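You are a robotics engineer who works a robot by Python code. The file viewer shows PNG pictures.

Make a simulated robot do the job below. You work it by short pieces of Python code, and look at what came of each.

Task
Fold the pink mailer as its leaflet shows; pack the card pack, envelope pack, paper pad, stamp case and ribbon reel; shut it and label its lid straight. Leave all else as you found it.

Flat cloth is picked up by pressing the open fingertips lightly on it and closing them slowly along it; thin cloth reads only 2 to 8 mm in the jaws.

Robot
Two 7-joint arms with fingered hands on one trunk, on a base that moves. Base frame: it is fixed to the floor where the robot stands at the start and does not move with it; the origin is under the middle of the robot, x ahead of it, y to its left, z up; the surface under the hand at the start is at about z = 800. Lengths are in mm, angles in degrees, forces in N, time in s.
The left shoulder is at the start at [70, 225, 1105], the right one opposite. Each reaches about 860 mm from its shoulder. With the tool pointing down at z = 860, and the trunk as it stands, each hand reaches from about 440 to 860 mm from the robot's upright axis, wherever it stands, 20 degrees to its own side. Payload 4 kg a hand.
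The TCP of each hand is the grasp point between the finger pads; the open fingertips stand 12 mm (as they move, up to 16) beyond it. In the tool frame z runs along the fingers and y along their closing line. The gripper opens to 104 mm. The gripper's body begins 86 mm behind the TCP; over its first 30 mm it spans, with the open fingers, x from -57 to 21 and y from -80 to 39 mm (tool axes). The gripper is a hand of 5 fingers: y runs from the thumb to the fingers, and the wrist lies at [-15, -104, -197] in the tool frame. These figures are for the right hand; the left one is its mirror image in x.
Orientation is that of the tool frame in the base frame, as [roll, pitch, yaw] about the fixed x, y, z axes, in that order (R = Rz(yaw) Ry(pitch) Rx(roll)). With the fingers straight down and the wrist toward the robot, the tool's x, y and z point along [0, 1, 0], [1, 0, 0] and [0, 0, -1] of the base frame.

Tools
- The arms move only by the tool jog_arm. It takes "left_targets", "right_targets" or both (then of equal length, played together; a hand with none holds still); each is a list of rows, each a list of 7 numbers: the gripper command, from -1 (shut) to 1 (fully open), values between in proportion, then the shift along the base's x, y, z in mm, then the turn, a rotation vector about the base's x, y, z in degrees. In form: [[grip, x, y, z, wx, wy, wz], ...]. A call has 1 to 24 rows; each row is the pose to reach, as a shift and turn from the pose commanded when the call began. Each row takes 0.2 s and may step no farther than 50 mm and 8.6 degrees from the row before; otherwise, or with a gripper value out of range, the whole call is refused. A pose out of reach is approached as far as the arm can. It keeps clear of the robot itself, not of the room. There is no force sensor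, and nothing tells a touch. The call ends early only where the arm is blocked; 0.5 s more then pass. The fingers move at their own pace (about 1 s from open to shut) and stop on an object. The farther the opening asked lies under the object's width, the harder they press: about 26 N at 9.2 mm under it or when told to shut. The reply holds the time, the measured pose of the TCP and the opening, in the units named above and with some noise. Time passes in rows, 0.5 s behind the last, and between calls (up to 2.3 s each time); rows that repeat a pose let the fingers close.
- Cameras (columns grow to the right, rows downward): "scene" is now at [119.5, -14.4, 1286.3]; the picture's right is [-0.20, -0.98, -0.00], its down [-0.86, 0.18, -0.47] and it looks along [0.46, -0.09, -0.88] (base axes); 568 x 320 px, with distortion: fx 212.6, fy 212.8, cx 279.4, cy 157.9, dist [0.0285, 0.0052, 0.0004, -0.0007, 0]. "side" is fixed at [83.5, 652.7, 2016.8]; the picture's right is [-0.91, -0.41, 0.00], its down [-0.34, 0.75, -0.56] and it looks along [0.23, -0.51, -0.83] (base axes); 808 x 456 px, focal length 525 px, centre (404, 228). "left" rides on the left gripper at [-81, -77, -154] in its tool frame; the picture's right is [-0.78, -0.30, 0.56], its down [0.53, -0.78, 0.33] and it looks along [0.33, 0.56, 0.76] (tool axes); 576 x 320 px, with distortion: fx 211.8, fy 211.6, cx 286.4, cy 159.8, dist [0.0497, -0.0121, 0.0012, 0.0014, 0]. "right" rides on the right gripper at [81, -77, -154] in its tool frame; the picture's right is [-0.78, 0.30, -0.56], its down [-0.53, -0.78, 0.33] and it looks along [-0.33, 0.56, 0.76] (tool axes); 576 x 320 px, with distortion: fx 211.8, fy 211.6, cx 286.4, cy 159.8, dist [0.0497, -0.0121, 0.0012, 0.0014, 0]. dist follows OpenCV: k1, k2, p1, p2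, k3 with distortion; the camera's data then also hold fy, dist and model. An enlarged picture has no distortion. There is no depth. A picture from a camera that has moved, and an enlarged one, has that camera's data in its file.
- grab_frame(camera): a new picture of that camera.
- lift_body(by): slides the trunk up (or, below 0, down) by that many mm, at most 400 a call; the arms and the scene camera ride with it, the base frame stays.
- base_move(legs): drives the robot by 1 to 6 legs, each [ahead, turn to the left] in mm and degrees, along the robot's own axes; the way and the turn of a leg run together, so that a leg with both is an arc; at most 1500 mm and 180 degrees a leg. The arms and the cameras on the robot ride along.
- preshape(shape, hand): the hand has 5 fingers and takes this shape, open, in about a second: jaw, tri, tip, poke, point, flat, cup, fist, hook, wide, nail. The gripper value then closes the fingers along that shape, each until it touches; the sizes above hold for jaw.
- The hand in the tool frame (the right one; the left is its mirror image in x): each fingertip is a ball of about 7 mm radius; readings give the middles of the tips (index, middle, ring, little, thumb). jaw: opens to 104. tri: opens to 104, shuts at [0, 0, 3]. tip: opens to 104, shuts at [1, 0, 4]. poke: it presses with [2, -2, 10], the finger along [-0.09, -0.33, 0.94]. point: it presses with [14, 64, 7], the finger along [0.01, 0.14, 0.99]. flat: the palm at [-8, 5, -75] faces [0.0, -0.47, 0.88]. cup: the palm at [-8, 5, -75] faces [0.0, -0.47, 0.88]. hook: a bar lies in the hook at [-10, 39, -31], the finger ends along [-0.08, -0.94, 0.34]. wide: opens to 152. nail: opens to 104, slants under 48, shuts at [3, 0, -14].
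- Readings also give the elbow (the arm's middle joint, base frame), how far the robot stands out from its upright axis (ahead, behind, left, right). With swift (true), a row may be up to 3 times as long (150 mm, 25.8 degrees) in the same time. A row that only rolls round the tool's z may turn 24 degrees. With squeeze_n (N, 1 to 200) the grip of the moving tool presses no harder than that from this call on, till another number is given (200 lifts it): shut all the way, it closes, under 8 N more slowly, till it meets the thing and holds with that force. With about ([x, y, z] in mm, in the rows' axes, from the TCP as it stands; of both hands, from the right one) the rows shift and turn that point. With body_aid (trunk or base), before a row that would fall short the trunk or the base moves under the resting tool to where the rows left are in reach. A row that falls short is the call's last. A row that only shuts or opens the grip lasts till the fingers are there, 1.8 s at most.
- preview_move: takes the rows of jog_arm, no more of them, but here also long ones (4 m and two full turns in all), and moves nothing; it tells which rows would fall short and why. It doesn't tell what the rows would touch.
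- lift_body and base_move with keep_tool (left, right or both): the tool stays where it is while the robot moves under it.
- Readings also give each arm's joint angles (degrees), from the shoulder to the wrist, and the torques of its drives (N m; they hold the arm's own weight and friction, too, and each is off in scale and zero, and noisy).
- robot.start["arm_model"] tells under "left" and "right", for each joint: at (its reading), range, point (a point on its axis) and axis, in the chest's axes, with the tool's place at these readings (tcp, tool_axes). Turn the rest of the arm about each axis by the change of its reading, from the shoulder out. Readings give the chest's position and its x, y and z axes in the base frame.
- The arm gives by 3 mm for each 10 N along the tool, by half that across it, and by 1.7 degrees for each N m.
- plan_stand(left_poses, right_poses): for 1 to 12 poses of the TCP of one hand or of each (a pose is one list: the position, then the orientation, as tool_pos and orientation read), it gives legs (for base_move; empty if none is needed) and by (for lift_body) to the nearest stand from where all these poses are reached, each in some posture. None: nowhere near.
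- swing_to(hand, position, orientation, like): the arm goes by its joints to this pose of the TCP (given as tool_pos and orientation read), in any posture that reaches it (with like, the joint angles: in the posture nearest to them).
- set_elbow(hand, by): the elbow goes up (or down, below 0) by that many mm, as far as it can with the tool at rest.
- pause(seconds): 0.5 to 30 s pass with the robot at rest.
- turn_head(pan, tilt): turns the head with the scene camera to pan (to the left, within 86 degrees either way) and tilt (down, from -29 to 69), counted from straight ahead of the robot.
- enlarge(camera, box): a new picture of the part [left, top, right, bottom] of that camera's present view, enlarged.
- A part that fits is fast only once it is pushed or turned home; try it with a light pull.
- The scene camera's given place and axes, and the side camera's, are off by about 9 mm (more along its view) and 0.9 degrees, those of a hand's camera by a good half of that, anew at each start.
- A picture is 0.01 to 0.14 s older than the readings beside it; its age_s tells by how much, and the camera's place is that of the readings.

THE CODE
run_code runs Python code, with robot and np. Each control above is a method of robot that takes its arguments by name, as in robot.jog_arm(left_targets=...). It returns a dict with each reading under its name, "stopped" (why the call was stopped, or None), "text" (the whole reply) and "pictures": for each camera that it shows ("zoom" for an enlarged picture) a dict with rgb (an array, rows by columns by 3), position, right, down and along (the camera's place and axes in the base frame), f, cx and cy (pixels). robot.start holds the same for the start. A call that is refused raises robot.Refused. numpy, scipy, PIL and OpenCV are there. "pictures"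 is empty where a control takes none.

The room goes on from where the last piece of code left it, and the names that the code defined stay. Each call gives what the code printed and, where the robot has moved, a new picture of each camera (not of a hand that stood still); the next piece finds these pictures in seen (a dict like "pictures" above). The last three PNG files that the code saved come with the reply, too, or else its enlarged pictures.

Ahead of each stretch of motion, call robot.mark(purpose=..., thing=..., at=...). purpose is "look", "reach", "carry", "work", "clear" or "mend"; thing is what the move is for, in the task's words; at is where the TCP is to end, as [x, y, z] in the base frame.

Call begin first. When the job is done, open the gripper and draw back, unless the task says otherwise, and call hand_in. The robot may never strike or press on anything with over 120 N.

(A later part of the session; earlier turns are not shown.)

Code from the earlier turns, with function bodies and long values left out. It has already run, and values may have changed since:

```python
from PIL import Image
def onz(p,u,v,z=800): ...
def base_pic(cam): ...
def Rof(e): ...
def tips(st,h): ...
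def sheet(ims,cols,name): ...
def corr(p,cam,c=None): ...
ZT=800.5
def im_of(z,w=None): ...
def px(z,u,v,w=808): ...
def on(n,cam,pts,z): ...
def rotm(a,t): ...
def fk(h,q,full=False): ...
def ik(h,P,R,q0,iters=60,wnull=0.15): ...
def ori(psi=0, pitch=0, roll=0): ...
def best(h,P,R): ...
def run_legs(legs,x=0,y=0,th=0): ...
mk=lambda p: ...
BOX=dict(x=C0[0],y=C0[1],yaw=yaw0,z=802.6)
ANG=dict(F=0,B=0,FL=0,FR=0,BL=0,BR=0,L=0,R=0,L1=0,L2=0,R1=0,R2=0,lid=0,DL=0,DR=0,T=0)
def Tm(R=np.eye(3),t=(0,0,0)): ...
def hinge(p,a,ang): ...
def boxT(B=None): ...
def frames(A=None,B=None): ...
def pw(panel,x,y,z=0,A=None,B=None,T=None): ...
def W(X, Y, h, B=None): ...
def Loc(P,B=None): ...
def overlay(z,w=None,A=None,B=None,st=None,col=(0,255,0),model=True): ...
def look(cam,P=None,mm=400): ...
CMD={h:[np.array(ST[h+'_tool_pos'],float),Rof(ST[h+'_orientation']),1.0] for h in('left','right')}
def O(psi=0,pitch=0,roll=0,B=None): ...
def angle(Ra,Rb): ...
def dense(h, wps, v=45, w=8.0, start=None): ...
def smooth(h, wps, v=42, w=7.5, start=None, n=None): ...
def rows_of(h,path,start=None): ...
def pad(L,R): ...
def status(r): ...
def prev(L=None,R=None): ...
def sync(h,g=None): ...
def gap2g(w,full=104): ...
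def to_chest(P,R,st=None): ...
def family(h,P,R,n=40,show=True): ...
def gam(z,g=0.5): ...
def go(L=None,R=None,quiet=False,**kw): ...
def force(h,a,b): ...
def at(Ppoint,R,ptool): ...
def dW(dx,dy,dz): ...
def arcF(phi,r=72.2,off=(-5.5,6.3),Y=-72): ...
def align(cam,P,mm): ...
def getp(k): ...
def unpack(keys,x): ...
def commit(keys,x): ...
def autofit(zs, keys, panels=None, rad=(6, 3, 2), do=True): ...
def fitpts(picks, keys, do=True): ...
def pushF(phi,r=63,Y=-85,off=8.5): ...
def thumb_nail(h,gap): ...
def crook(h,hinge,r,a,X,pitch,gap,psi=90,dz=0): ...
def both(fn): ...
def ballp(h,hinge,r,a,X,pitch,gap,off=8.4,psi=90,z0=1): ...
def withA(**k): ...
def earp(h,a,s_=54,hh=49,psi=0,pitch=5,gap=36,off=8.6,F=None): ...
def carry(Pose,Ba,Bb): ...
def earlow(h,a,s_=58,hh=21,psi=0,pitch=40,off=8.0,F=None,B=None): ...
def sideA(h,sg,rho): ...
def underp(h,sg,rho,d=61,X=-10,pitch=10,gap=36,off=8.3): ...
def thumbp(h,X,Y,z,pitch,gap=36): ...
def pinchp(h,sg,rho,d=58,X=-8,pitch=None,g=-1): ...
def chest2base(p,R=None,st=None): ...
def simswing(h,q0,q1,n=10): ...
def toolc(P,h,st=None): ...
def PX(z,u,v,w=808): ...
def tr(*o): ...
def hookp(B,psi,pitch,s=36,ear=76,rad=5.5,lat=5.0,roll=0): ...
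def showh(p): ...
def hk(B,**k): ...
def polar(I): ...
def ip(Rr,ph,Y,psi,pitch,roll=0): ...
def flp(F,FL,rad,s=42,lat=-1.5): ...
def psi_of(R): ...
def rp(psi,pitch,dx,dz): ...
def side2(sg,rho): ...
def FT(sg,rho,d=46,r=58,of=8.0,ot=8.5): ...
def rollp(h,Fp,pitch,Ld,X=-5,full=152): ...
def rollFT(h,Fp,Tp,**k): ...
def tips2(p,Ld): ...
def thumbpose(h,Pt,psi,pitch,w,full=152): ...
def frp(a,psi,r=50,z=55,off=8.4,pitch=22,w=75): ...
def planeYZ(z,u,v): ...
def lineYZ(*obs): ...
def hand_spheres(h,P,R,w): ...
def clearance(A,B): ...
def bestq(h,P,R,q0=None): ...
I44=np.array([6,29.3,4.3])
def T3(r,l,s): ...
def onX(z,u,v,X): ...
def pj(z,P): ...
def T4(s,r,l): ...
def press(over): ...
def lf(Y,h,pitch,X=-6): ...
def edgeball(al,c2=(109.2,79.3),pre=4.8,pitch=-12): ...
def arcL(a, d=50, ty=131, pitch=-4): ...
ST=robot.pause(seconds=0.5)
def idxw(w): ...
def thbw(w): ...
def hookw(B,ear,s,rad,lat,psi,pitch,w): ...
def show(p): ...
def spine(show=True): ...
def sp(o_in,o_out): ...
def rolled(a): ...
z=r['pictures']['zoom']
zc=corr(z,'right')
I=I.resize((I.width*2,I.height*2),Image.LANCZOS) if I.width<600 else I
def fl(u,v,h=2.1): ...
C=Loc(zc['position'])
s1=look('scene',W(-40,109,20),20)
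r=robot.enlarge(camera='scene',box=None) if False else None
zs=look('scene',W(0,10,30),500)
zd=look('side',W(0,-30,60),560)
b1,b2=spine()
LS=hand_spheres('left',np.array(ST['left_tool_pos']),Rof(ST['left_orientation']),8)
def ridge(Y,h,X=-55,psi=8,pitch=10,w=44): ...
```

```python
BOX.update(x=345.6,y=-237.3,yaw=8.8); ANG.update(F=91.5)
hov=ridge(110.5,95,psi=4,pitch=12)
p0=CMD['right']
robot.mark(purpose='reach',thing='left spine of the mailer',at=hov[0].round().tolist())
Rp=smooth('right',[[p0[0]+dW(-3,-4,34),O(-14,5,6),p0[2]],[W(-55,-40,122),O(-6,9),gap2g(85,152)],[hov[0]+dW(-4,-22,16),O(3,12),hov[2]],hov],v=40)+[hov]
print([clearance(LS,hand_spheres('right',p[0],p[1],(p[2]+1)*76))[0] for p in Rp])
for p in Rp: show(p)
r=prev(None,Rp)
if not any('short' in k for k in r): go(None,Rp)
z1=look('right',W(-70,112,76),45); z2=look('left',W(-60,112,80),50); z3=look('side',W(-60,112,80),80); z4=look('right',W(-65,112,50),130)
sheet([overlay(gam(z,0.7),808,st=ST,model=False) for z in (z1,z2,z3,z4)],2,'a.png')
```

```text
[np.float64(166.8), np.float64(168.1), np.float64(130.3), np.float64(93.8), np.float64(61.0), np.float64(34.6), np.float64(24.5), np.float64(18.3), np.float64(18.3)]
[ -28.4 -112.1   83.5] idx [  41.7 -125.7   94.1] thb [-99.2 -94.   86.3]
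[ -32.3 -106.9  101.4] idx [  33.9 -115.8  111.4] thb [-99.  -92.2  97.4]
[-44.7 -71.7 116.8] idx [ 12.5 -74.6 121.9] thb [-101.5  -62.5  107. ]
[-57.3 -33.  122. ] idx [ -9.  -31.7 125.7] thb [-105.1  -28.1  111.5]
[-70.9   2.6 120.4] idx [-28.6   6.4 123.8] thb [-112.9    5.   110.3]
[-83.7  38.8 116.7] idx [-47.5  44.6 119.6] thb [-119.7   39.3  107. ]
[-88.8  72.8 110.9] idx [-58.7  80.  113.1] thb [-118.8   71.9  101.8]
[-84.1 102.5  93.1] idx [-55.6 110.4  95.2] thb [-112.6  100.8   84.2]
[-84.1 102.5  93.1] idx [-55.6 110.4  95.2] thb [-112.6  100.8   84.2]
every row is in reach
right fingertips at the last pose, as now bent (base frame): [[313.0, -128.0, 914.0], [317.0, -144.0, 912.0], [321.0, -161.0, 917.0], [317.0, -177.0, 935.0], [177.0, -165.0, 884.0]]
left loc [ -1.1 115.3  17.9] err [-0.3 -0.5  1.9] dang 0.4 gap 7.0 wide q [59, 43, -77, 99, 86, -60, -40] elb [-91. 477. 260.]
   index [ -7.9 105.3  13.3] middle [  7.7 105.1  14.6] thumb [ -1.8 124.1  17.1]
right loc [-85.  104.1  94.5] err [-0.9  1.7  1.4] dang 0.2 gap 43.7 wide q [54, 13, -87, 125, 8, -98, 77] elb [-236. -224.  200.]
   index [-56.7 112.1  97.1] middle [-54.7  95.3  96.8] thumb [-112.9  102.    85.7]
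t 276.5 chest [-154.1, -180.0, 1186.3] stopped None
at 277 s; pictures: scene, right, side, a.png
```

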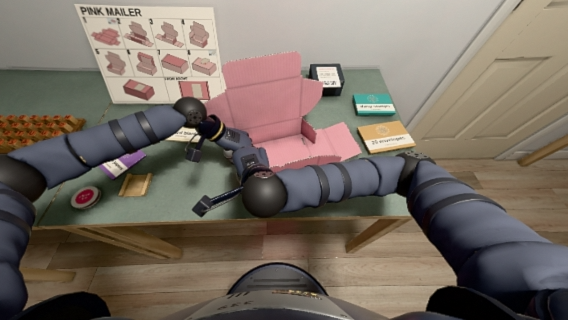

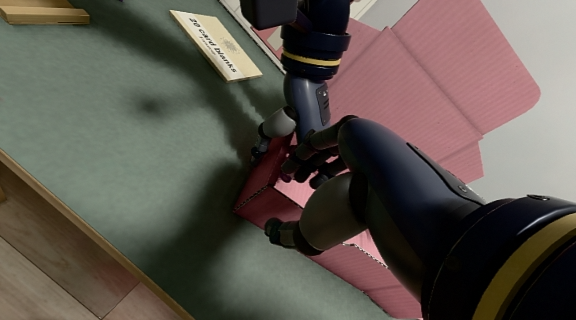

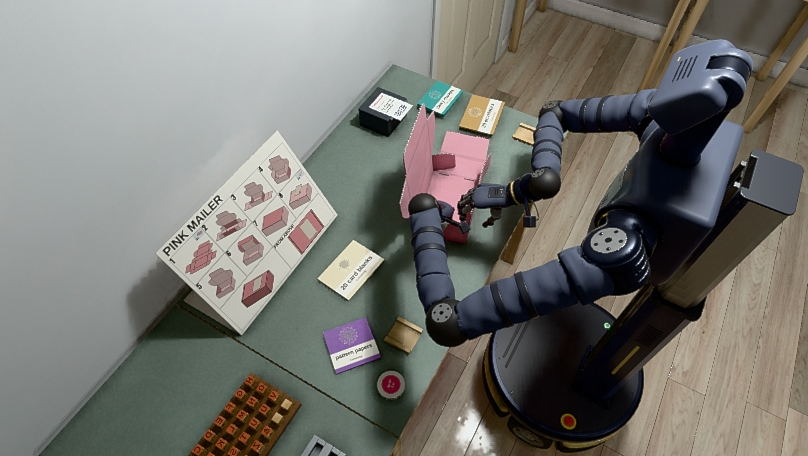

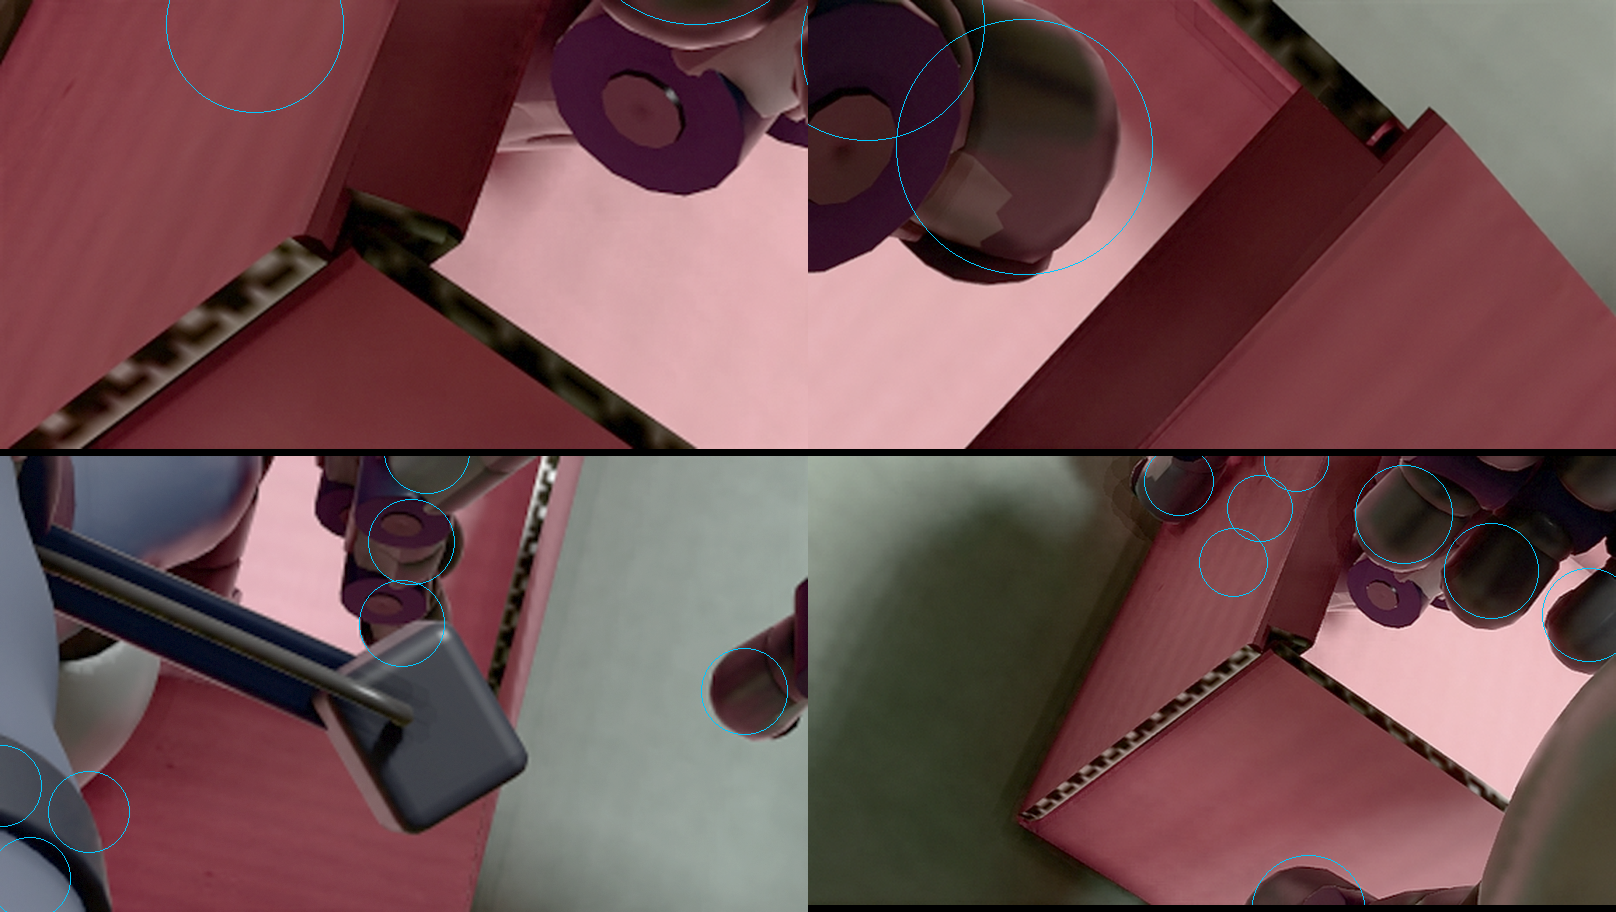

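```python
Pr,e=tr((z1,458,228),(z2,492,88)); print('ridge',Loc(Pr).round(1),np.round(e,1))
Po,e=tr((z1,350,188),(z2,1383-808,163)); print('outer',Loc(Po).round(1),np.round(e,1))
Pf,e=tr((z4,596,59),(z2,203,152)); print('ball',Loc(Pf).round(1),np.round(e,1),Loc(tips(ST,'right')[0]).round(1))
print(Loc(z1['position']),Loc(z2['position']))
for nm,z,u,v in [('r',z1,458,228),('l',z2,492,88)]: print(nm,onX(z,*px(z,u,v)[1:],-71.5))
```

```text
ridge [-69.9 110.1  79.3] [1.1 1.1]
outer [-70.  116.2  76.6] [0.8 0.8]
ball [-56.  111.4  96.6] [0.2 0.2] [-56.7 112.1  97.1]
[-205.26  177.26  233.16] [-66.15 194.02 179.7 ]
r [-71.5 119.5  78.2]
l [-71.5 546.8 550.3]
at 277 s; pictures: none, as the robot has not moved
```

```python
ref=dict(ST)
c0=ridge(109.8,85.5,psi=4,pitch=12)
def pr(over): return [c0[0]+dW(0,-0.2*over,-over),c0[1],c0[2]]
robot.mark(purpose='work',thing='left spine: press the tabs into the slots',at=c0[0].round().tolist())
pL=CMD['left']
go([pL],[pr(0),pr(8),pr(16),pr(22),pr(22)],squeeze_n=7)
print(force('right',ref,ST)[0].round(1),force('left',ref,ST)[0].round(1))
z1=look('right',W(-70,112,76),45); z2=look('left',W(-62,112,78),50)
sheet([overlay(gam(z,0.6),808,st=ST,model=False) for z in (z1,z2)],2,'a.png')
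```

```text
left loc [ -2.5 114.9  18.3] err [-1.8 -0.9  2.3] dang 0.4 gap 8.9 wide q [59, 42, -77, 98, 86, -60, -40] elb [-89. 475. 262.]
   index [-10.8 104.5  13.1] middle [  6.6 103.5  15. ] thumb [ -2.1 123.9  17.5]
right loc [-84.5 100.8  81.5] err [-0.4  3.5 19.9] dang 3.6 gap 44.1 wide q [52, 15, -89, 125, 2, -94, 79] elb [-246. -235.  191.]
   index [-54.7 109.3  87. ] middle [-54.3  92.1  85.2] thumb [-111.8   98.7   71.1]
t 278.0 chest [-159.1, -180.8, 1189.4] stopped None
[-4.6  0.7 36.9] [ 2.8 -1.6 -2.9]
at 278 s; pictures: scene, right, side, a.png
```

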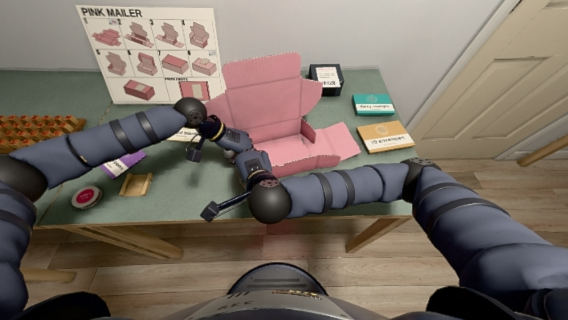

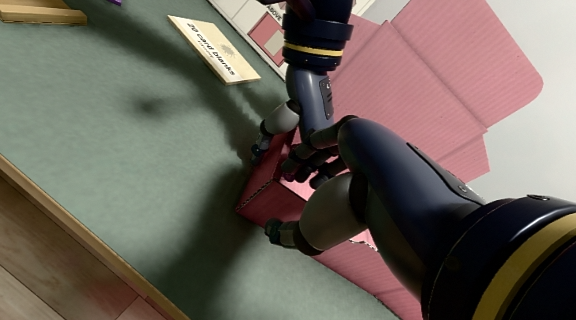

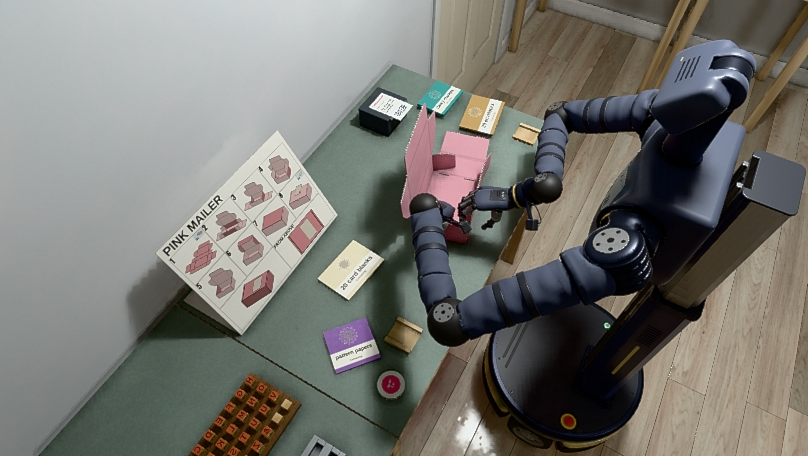

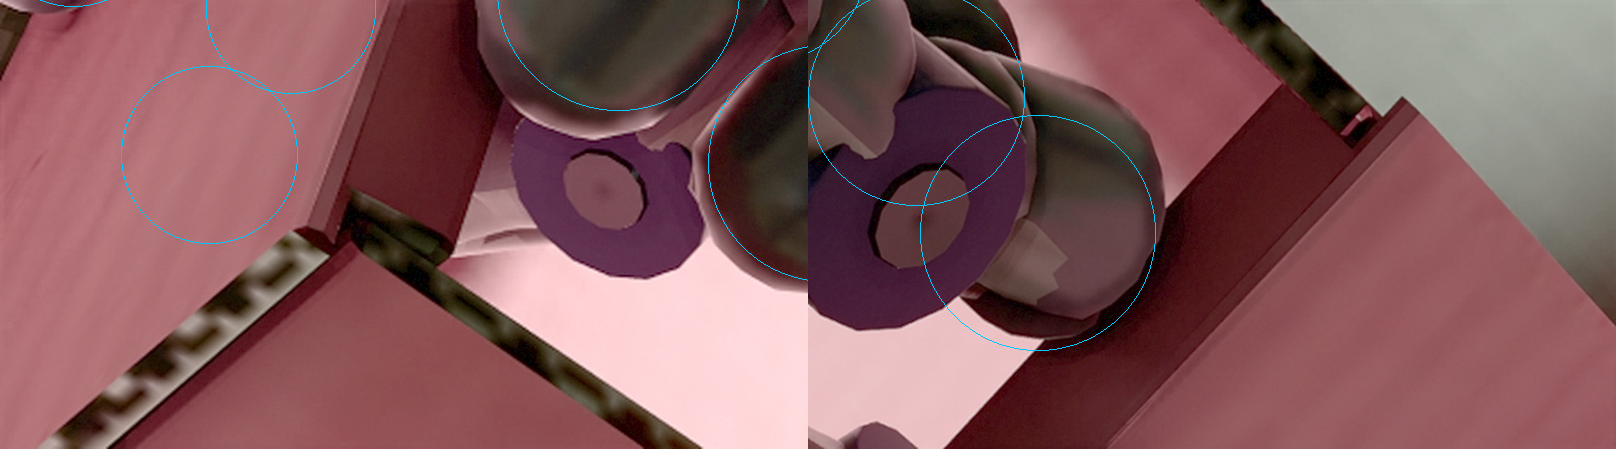

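```python
ref2=dict(ST); pL=CMD['left']
robot.mark(purpose='work',thing='left inner wall: check that the tabs hold',at=pL[0].round().tolist())
go([[pL[0],pL[1],gap2g(26,152)]],None,squeeze_n=200)
print(force('right',ref,ST)[0].round(1),force('left',ref,ST)[0].round(1))
z1=look('right',W(-70,112,76),45); z2=look('left',W(-62,112,78),50); z3=look('right',W(-50,105,50),130); z4=look('left',W(-20,105,50),130)
sheet([overlay(gam(z,0.6),808,model=False) for z in (z1,z2,z3,z4)],2,'a.png')
```

```text
left loc [  0.  115.2  16.8] err [ 0.8 -0.6  0.8] dang 0.4 gap 26.8 wide q [59, 42, -77, 98, 86, -60, -40] elb [-91. 475. 259.]
   index [-10.2  97.3  10. ] middle [ 6.8 94.2 10.8] thumb [  4.6 134.6  15.7]
right loc [-85.5 100.   80.8] err [-1.5  2.6 19.2] dang 3.7 gap 43.6 wide q [52, 16, -89, 125, 2, -93, 79] elb [-247. -236.  191.]
   index [-56.1 109.6  85.1] middle [-55.3  91.3  84.6] thumb [-112.9   97.9   70.4]
t 280.3 chest [-159.5, -180.5, 1189.3] stopped None
[-3.8  0.4 36.9] [-1.3  0.9 -4.1]
at 280 s; pictures: scene, left, side, a.png
```

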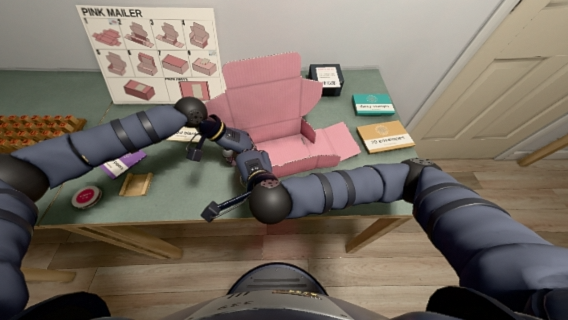

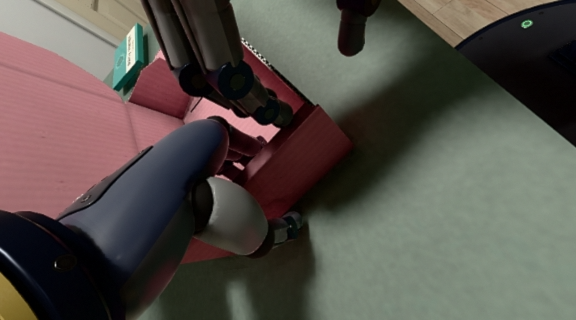

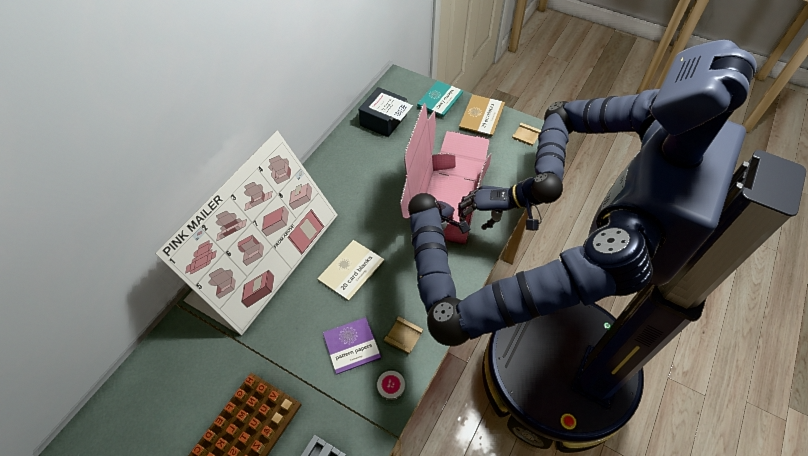

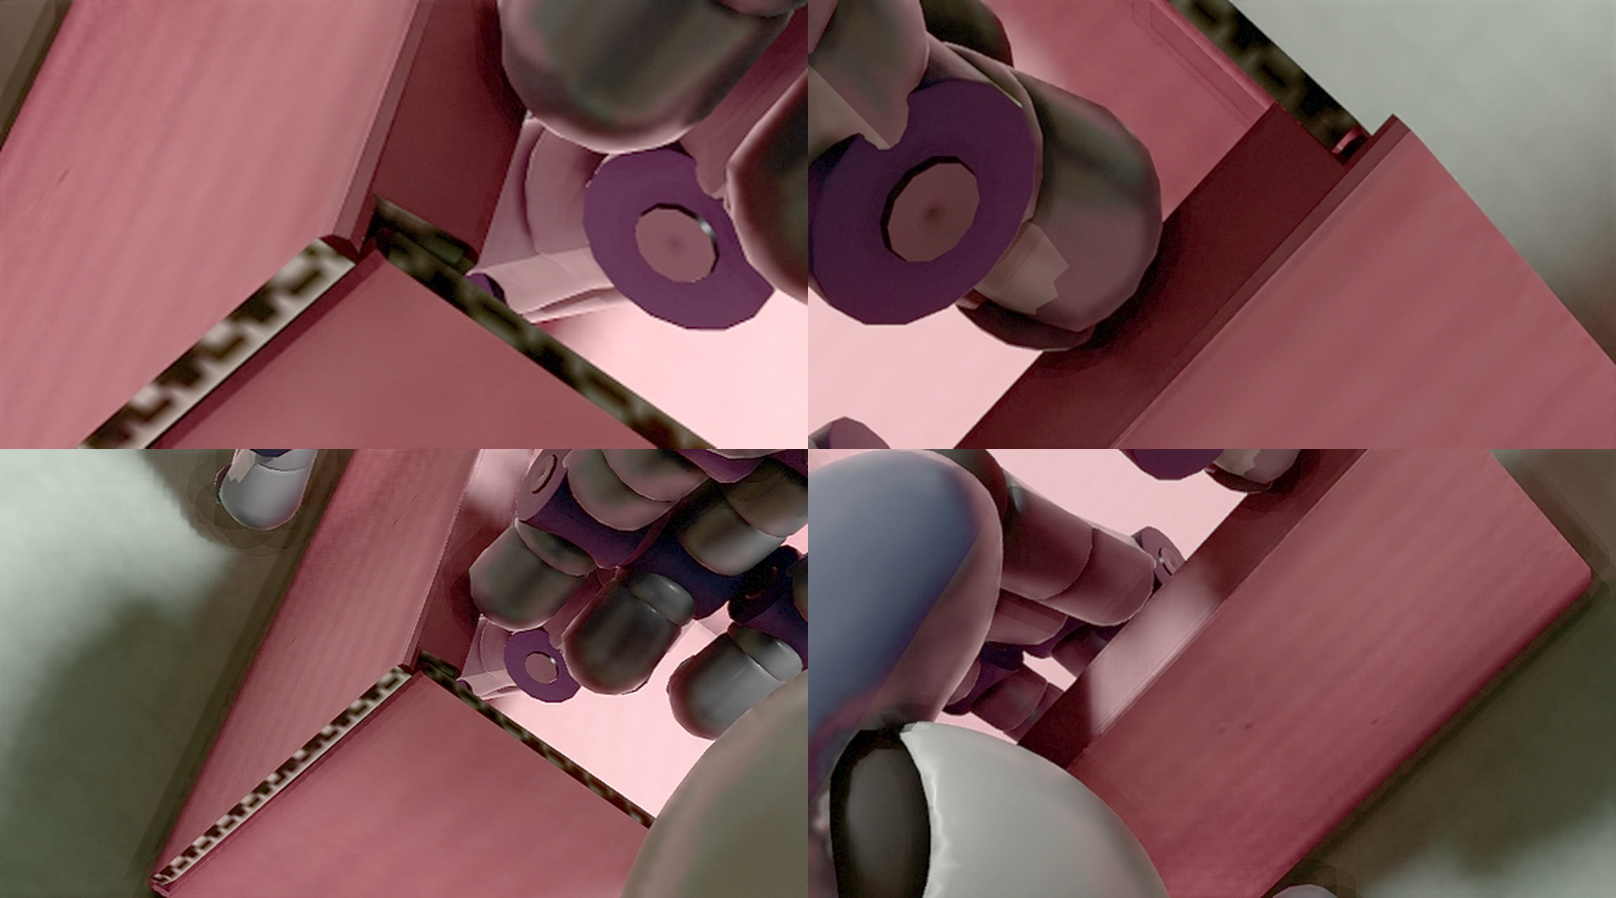

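```python
robot.mark(purpose='work',thing='left spine: press the fold home',at=c0[0].round().tolist())
go(None,[pr(27),pr(32),pr(32),pr(32),pr(32)])
print(force('right',ref,ST)[0].round(1),force('left',ref,ST)[0].round(1))
za=look('right',W(-70,112,76),45)
go(None,[pr(24),pr(16),pr(9),pr(5),pr(5)])
print(force('right',ref,ST)[0].round(1),force('left',ref,ST)[0].round(1))
zb=look('right',W(-70,112,76),45)
sheet([overlay(gam(z,0.5),808,model=False) for z in (za,zb)],2,'a.png')
```

```text
left loc [ -1.3 116.1  17.6] err [-0.5  0.3  1.6] dang 0.4 gap 26.8 wide q [59, 42, -77, 98, 86, -60, -40] elb [-91. 475. 259.]
   index [-11.5  98.2  10.8] middle [ 5.5 95.1 11.6] thumb [  3.4 135.5  16.5]
right loc [-84.6 100.9  80.3] err [-0.5  5.6 28.7] dang 5.1 gap 43.6 wide q [51, 16, -90, 125, 0, -92, 79] elb [-253. -239.  184.]
   index [-55.1 109.9  84.8] middle [-54.4  92.2  84.7] thumb [-111.7   98.9   69.3]
t 281.8 chest [-160.6, -180.8, 1187.2] stopped None
[-5.5  2.7 49.8] [-1.3  0.9 -4.7]
left loc [  2.5 116.5  16.8] err [3.3 0.7 0.8] dang 0.3 gap 26.6 wide q [59, 42, -77, 98, 86, -60, -40] elb [-88. 476. 259.]
   index [-7.8 98.7 10.1] middle [ 9.3 95.5 10.8] thumb [  7.2 136.   15.7]
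right loc [-82.9 101.4  82.8] err [1.2 0.6 4.2] dang 0.8 gap 42.9 wide q [53, 14, -88, 124, 6, -96, 78] elb [-243. -229.  193.]
   index [-55.4 109.5  85.6] middle [-52.6  92.5  85.4] thumb [-110.7   99.3   73.7]
t 283.3 chest [-154.5, -180.1, 1186.5] stopped None
[1.2 0.6 7.9] [-2.   1.4 -1.2]
at 283 s; pictures: scene, side, a.png
```

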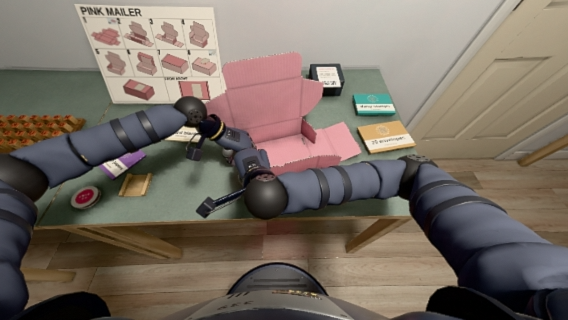

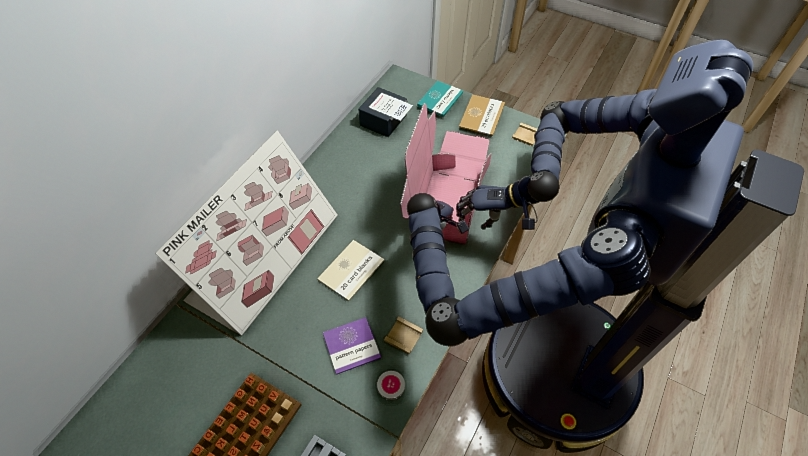

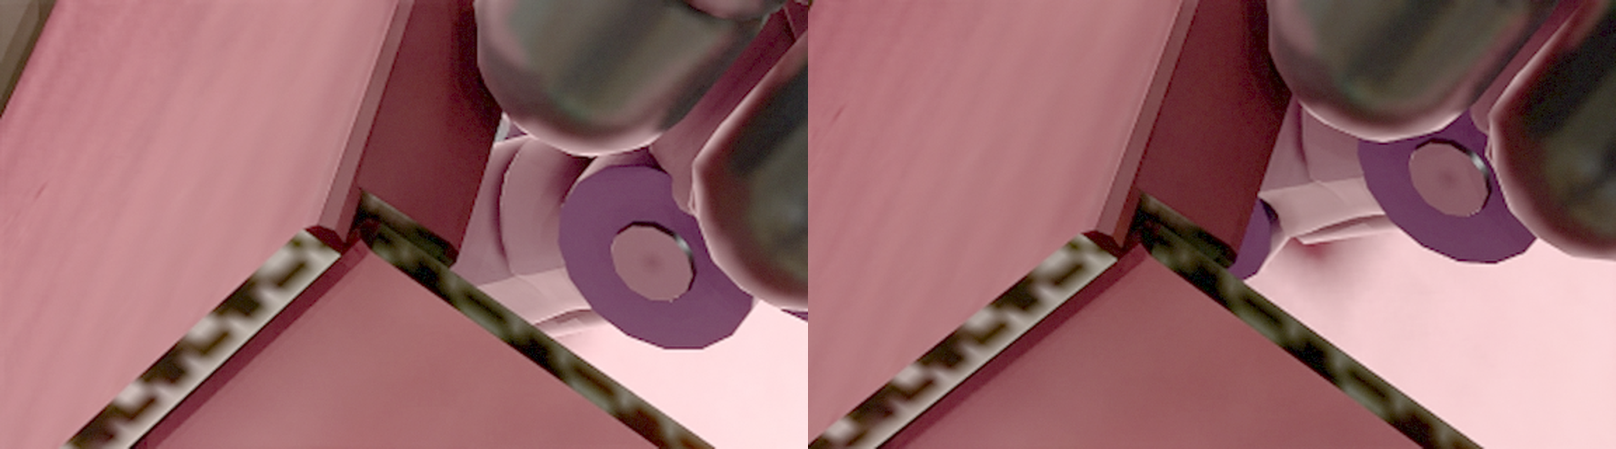

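```python
robot.mark(purpose='clear',thing='left spine',at=hov[0].round().tolist())
go(None,[pr(2),pr(-2),[hov[0]+dW(0,0,2),hov[1],hov[2]]])
print(force('right',ref,ST)[0].round(1),force('left',ref,ST)[0].round(1))
za=look('right',W(-70,112,76),45); z3=look('right',W(-50,105,50),130); z4=look('left',W(-20,105,50),160); zd=look('side',W(0,-30,60),560)
sheet([overlay(gam(z,0.5),808,model=m) for z,m in ((za,0),(z3,0),(z4,0),(zd,1))],2,'a.png')
```

```text
left loc [  2.1 116.3  16.9] err [2.9 0.6 0.9] dang 0.3 gap 26.6 wide q [59, 42, -77, 98, 86, -60, -40] elb [-92. 476. 260.]
   index [ -8.6 100.1  10.9] middle [ 8.8 95.3 10.9] thumb [  7.  136.9  15.9]
right loc [-85.3 102.5  95.2] err [-1.3  0.   0.1] dang 0.2 gap 43.0 wide q [54, 13, -86, 125, 8, -98, 77] elb [-237. -225.  197.]
   index [-57.8 110.6  97.6] middle [-55.   93.6  97.5] thumb [-113.2  100.3   86.4]
t 284.4 chest [-154.4, -180.1, 1186.5] stopped None
[-0.2 -0.2 -0.1] [-1.9  1.  -0.4]
at 284 s; pictures: scene, right, side, a.png
```

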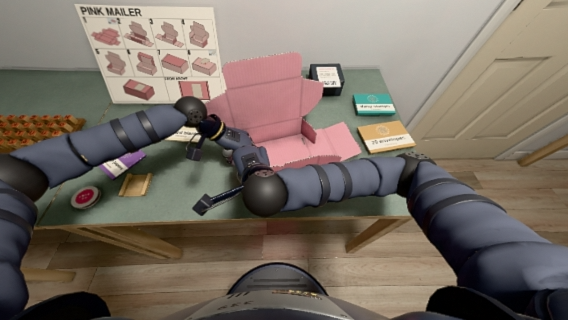

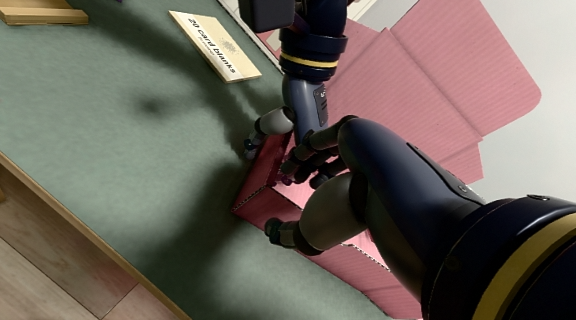

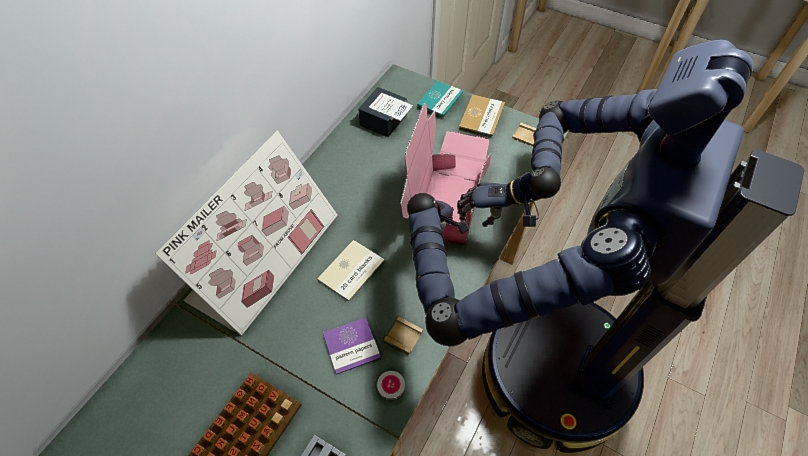

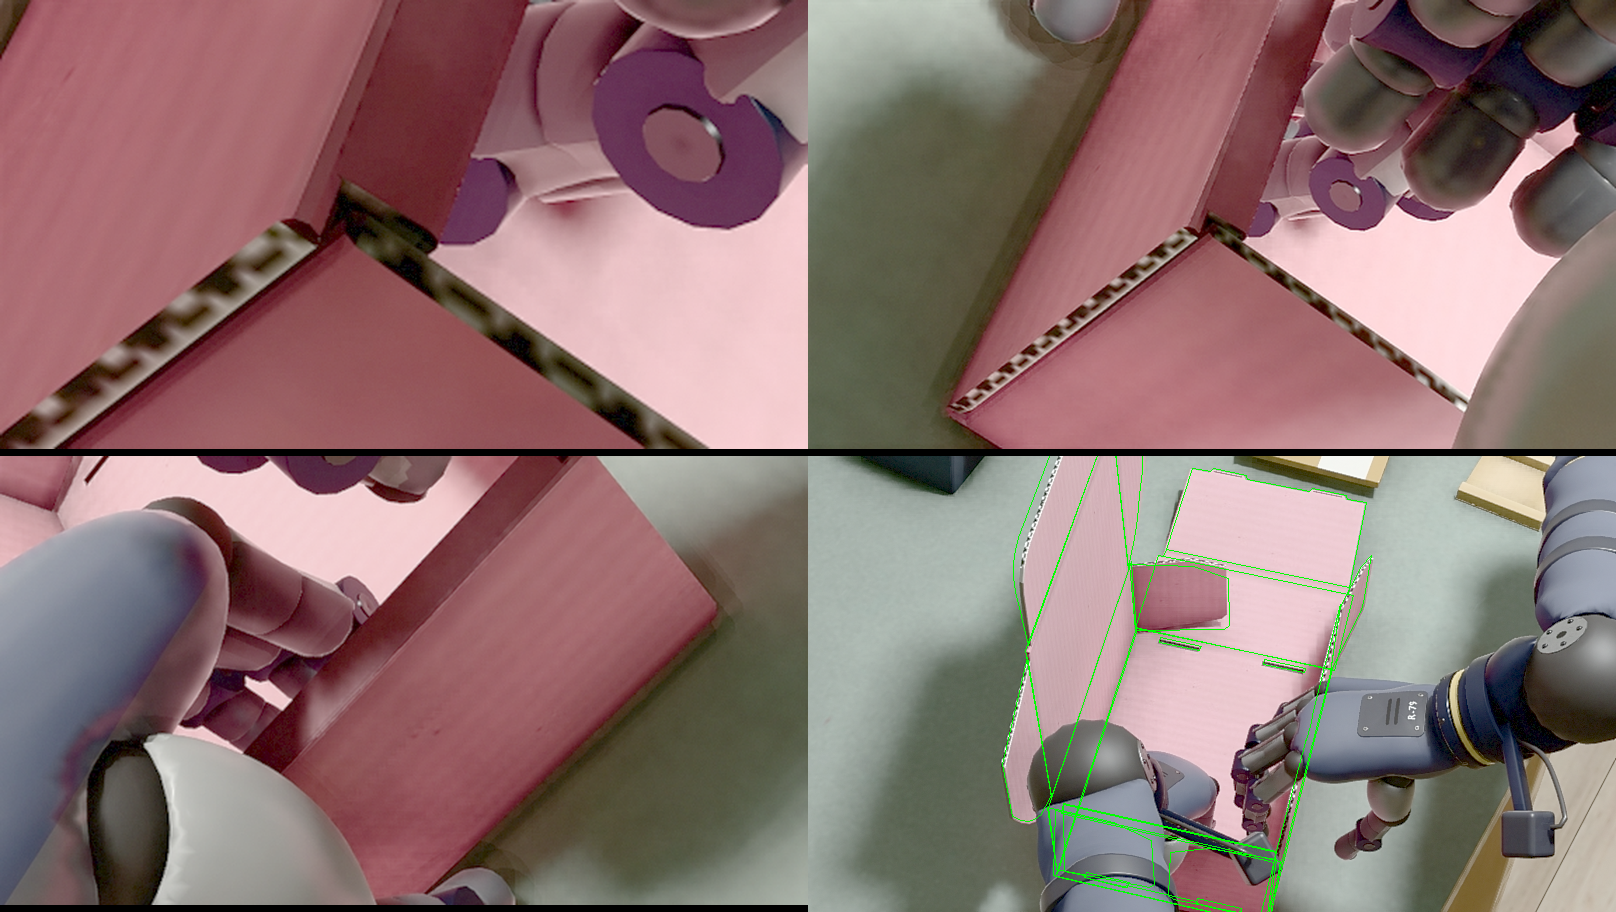

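```python
ANG.update(L=90,L1=86,L2=94,BR=68,F=89,B=85)
zs=look('scene',W(0,-100,10),560); zd=look('side',W(0,-60,40),620)
autofit([zs,zd],['B','F','lid','FR','R2'],rad=(5,3,2))
B0=dict(BOX); BT=dict(BOX); BT.update(x=343,y=-183,yaw=-6)
grip0=[W(-5,113,33),O(-90,-4),gap2g(26,152)]
grip1=[W(-5,113,33.5,BT),O(-90,-4,B=BT),-1]
BOX.update(BT); startR=frp(-9,45,off=24); arc=[frp(a,45+47*(a+9)/141) for a in np.linspace(-9,132,12)]; BOX.update(B0)
p0=CMD['right']
Rp=smooth('right',[[p0[0]+dW(-14,-25,22),None,None],[W(-95,-40,118),O(18,18,B=BT),gap2g(75,152)],[startR[0]+np.array([-12,-8,32.]),startR[1],startR[2]]],v=40)
Lp=smooth('left',[grip0],v=6,w=4)+[[grip0[0],grip0[1],gap2g(12,152)],[grip0[0],grip0[1],-1],[grip0[0],grip0[1],-1]]
Lp+=smooth('left',[grip1],v=12,w=3,start=Lp[-1])
print(len(Lp),len(Rp))
L_,R_=pad(Lp,Rp)
print([clearance(hand_spheres('left',a[0],a[1],20),hand_spheres('right',b[0],b[1],(b[2]+1)*76))[0] for a,b in zip(L_,R_)])
r=prev(Lp,Rp)
r=prev(None,Rp+[startR]+arc)
print([clearance(hand_spheres('left',grip1[0],grip1[1],10),hand_spheres('right',b[0],b[1],75))[0] for b in arc])
s0=base_pic('scene'); 
for uv in [(100,221),(250,219),(430,215)]: print(onz(corr(s0,'scene'),*uv,ZT).round())
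sheet([overlay(zs,808),overlay(zd,808),overlay(zs,808,B=BT),overlay(zd,808,B=BT)],2,'a.png')
```

```text
n [50, 160] med 0.37
{'B': 85.0, 'F': 87.6, 'lid': -1.6, 'FR': -8.6, 'R2': 9.5}
13 8
[np.float64(35.6), np.float64(48.3), np.float64(77.4), np.float64(100.6), np.float64(105.5), np.float64(108.6), np.float64(110.7), np.float64(122.3), np.float64(132.3), np.float64(142.4), np.float64(152.5), np.float64(162.7), np.float64(173.0)]
every row is in reach
left fingertips at the last pose, as now bent (base frame): [[342.0, -88.0, 829.0], [359.0, -91.0, 829.0], [374.0, -94.0, 832.0], [389.0, -97.0, 844.0], [352.0, -49.0, 832.0]]
right fingertips at the last pose, as now bent (base frame): [[259.0, -290.0, 913.0], [270.0, -303.0, 914.0], [280.0, -316.0, 918.0], [287.0, -330.0, 929.0], [220.0, -329.0, 893.0]]
every row is in reach
right fingertips at the last pose, as now bent (base frame): [[302.0, -196.0, 881.0], [319.0, -197.0, 882.0], [336.0, -198.0, 886.0], [350.0, -203.0, 897.0], [304.0, -251.0, 861.0]]
[np.float64(161.5), np.float64(159.2), np.float64(155.1), np.float64(149.0), np.float64(141.2), np.float64(131.7), np.float64(121.0), np.float64(109.3), np.float64(97.3), np.float64(85.8), np.float64(75.1), np.float64(64.8)]
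[200. 252. 800.]
[ 155. -145.  800.]
[ 110. -641.  800.]
at 284 s; pictures: scene, side, a.png
```

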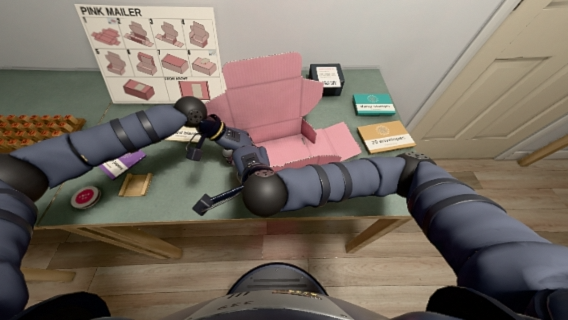

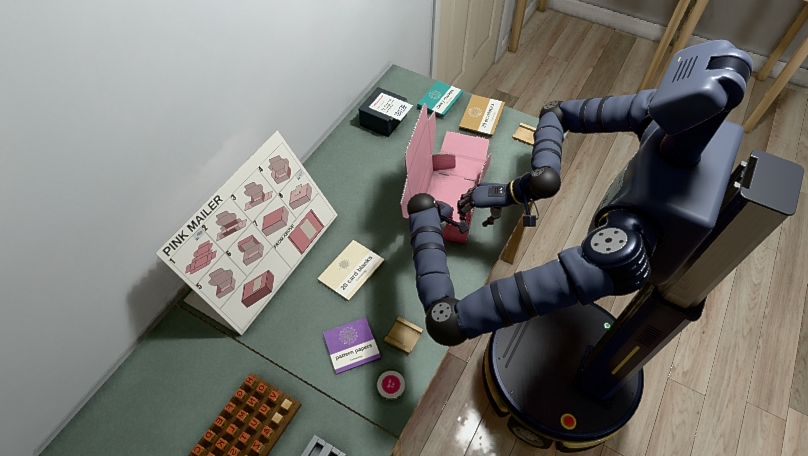

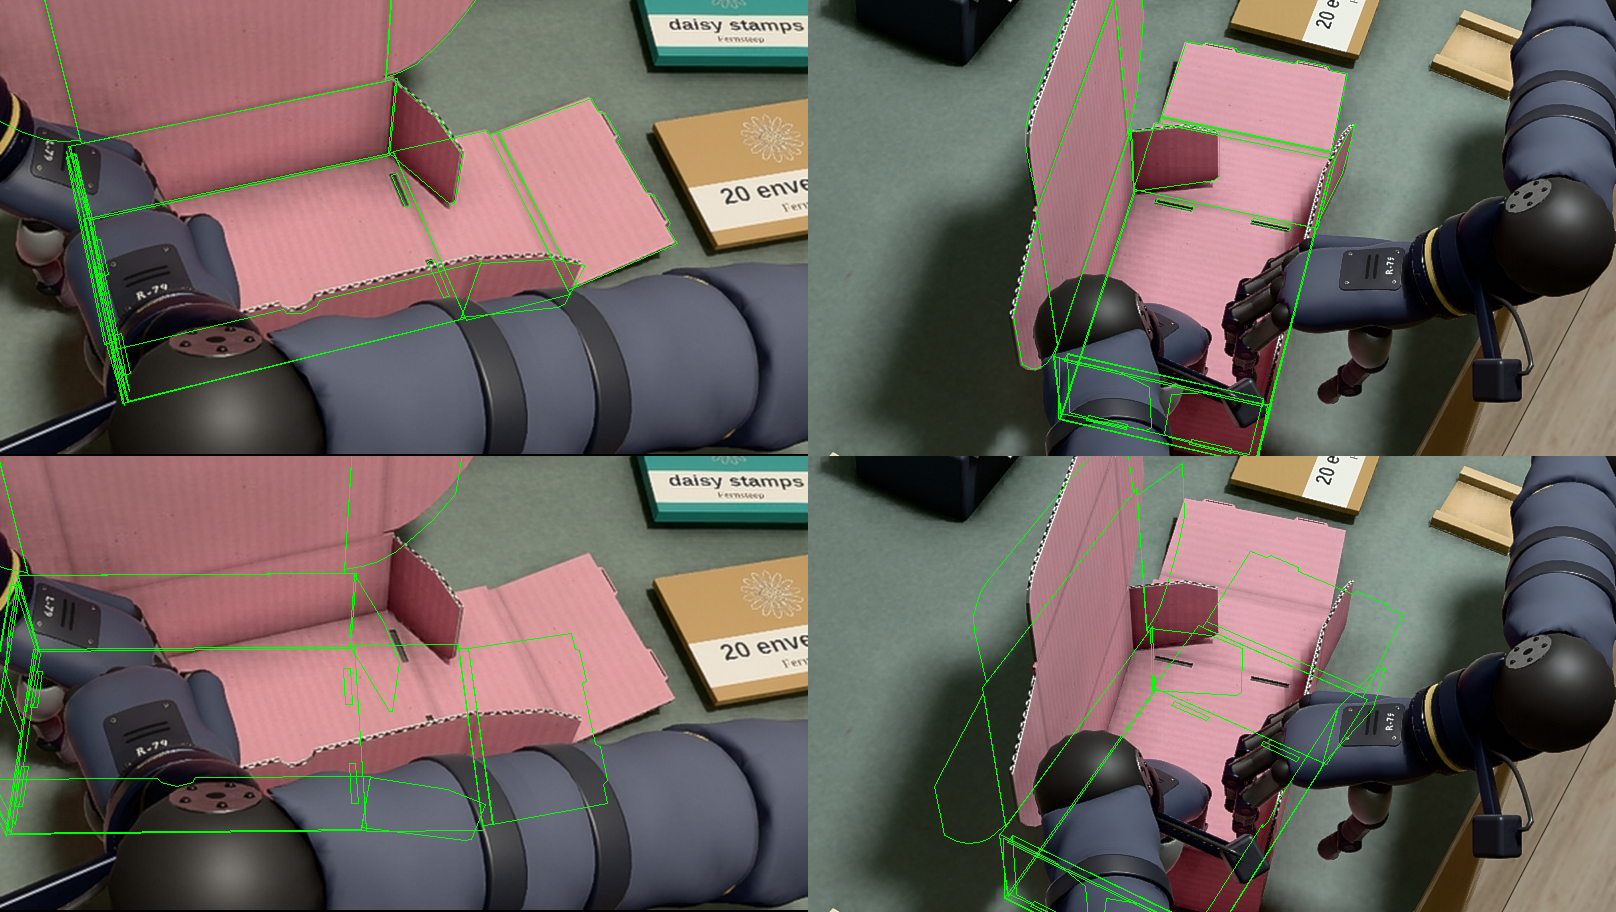

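```python
robot.mark(purpose='carry',thing='mailer, slid left to make room at its right flap',at=grip1[0].round().tolist())
grip2=[grip1[0]+np.array([0,0,-10.]),grip1[1],-1]
go(Lp+[[grip1[0]+np.array([0,0,-5.]),grip1[1],-1],grip2],Rp,squeeze_n=200)
BOX.update(BT)
zs=look('scene',W(0,-60,20),600); zd=look('side',W(0,-60,40),620); zl=look('left',W(-10,10,30),420)
autofit([zs,zd,zl],['x','y','yaw'],rad=(10,6))
autofit([zs,zd,zl],['x','y','yaw','B','F','lid','FR'],rad=(5,3,2))
z4=look('scene',W(-30,105,35),130)
sheet([overlay(zs,808,st=ST),overlay(zd,808,st=ST),overlay(zl,808),overlay(gam(z4,0.7),808,model=False)],2,'a.png')
```

```text
left loc [ 30.5 163.4  30.5] err [ 0.7 -1.2  7. ] dang 0.4 gap 3.7 wide q [58, 48, -73, 94, 95, -63, -53] elb [-104.  505.  270.]
   index [ 22.8 157.2  26.9] middle [ 39.6 155.3  26.5] thumb [ 31.4 174.1  29.6]
right loc [-114.7  -56.3  108.1] err [0.2 1.5 1.8] dang 0.2 gap 75.6 wide q [56, 64, -87, 138, 14, -37, 56] elb [-420. -418.  297.]
   index [-81.3 -30.5 121.3] middle [-71.3 -44.7 121.6] thumb [-149.8  -76.9   88.1]
t 288.2 chest [-155.6, -181.1, 1188.1] stopped None
n [121, 144, 142] med 2.19
{'x': 345.1, 'y': -184.0, 'yaw': -4.7}
n [25, 39, 57] med 0.58
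{'x': 345.9, 'y': -185.2, 'yaw': -3.7, 'B': 87.0, 'F': 88.2, 'lid': -4.1, 'FR': -15.4}
at 288 s; pictures: scene, right, left, side, a.png
```

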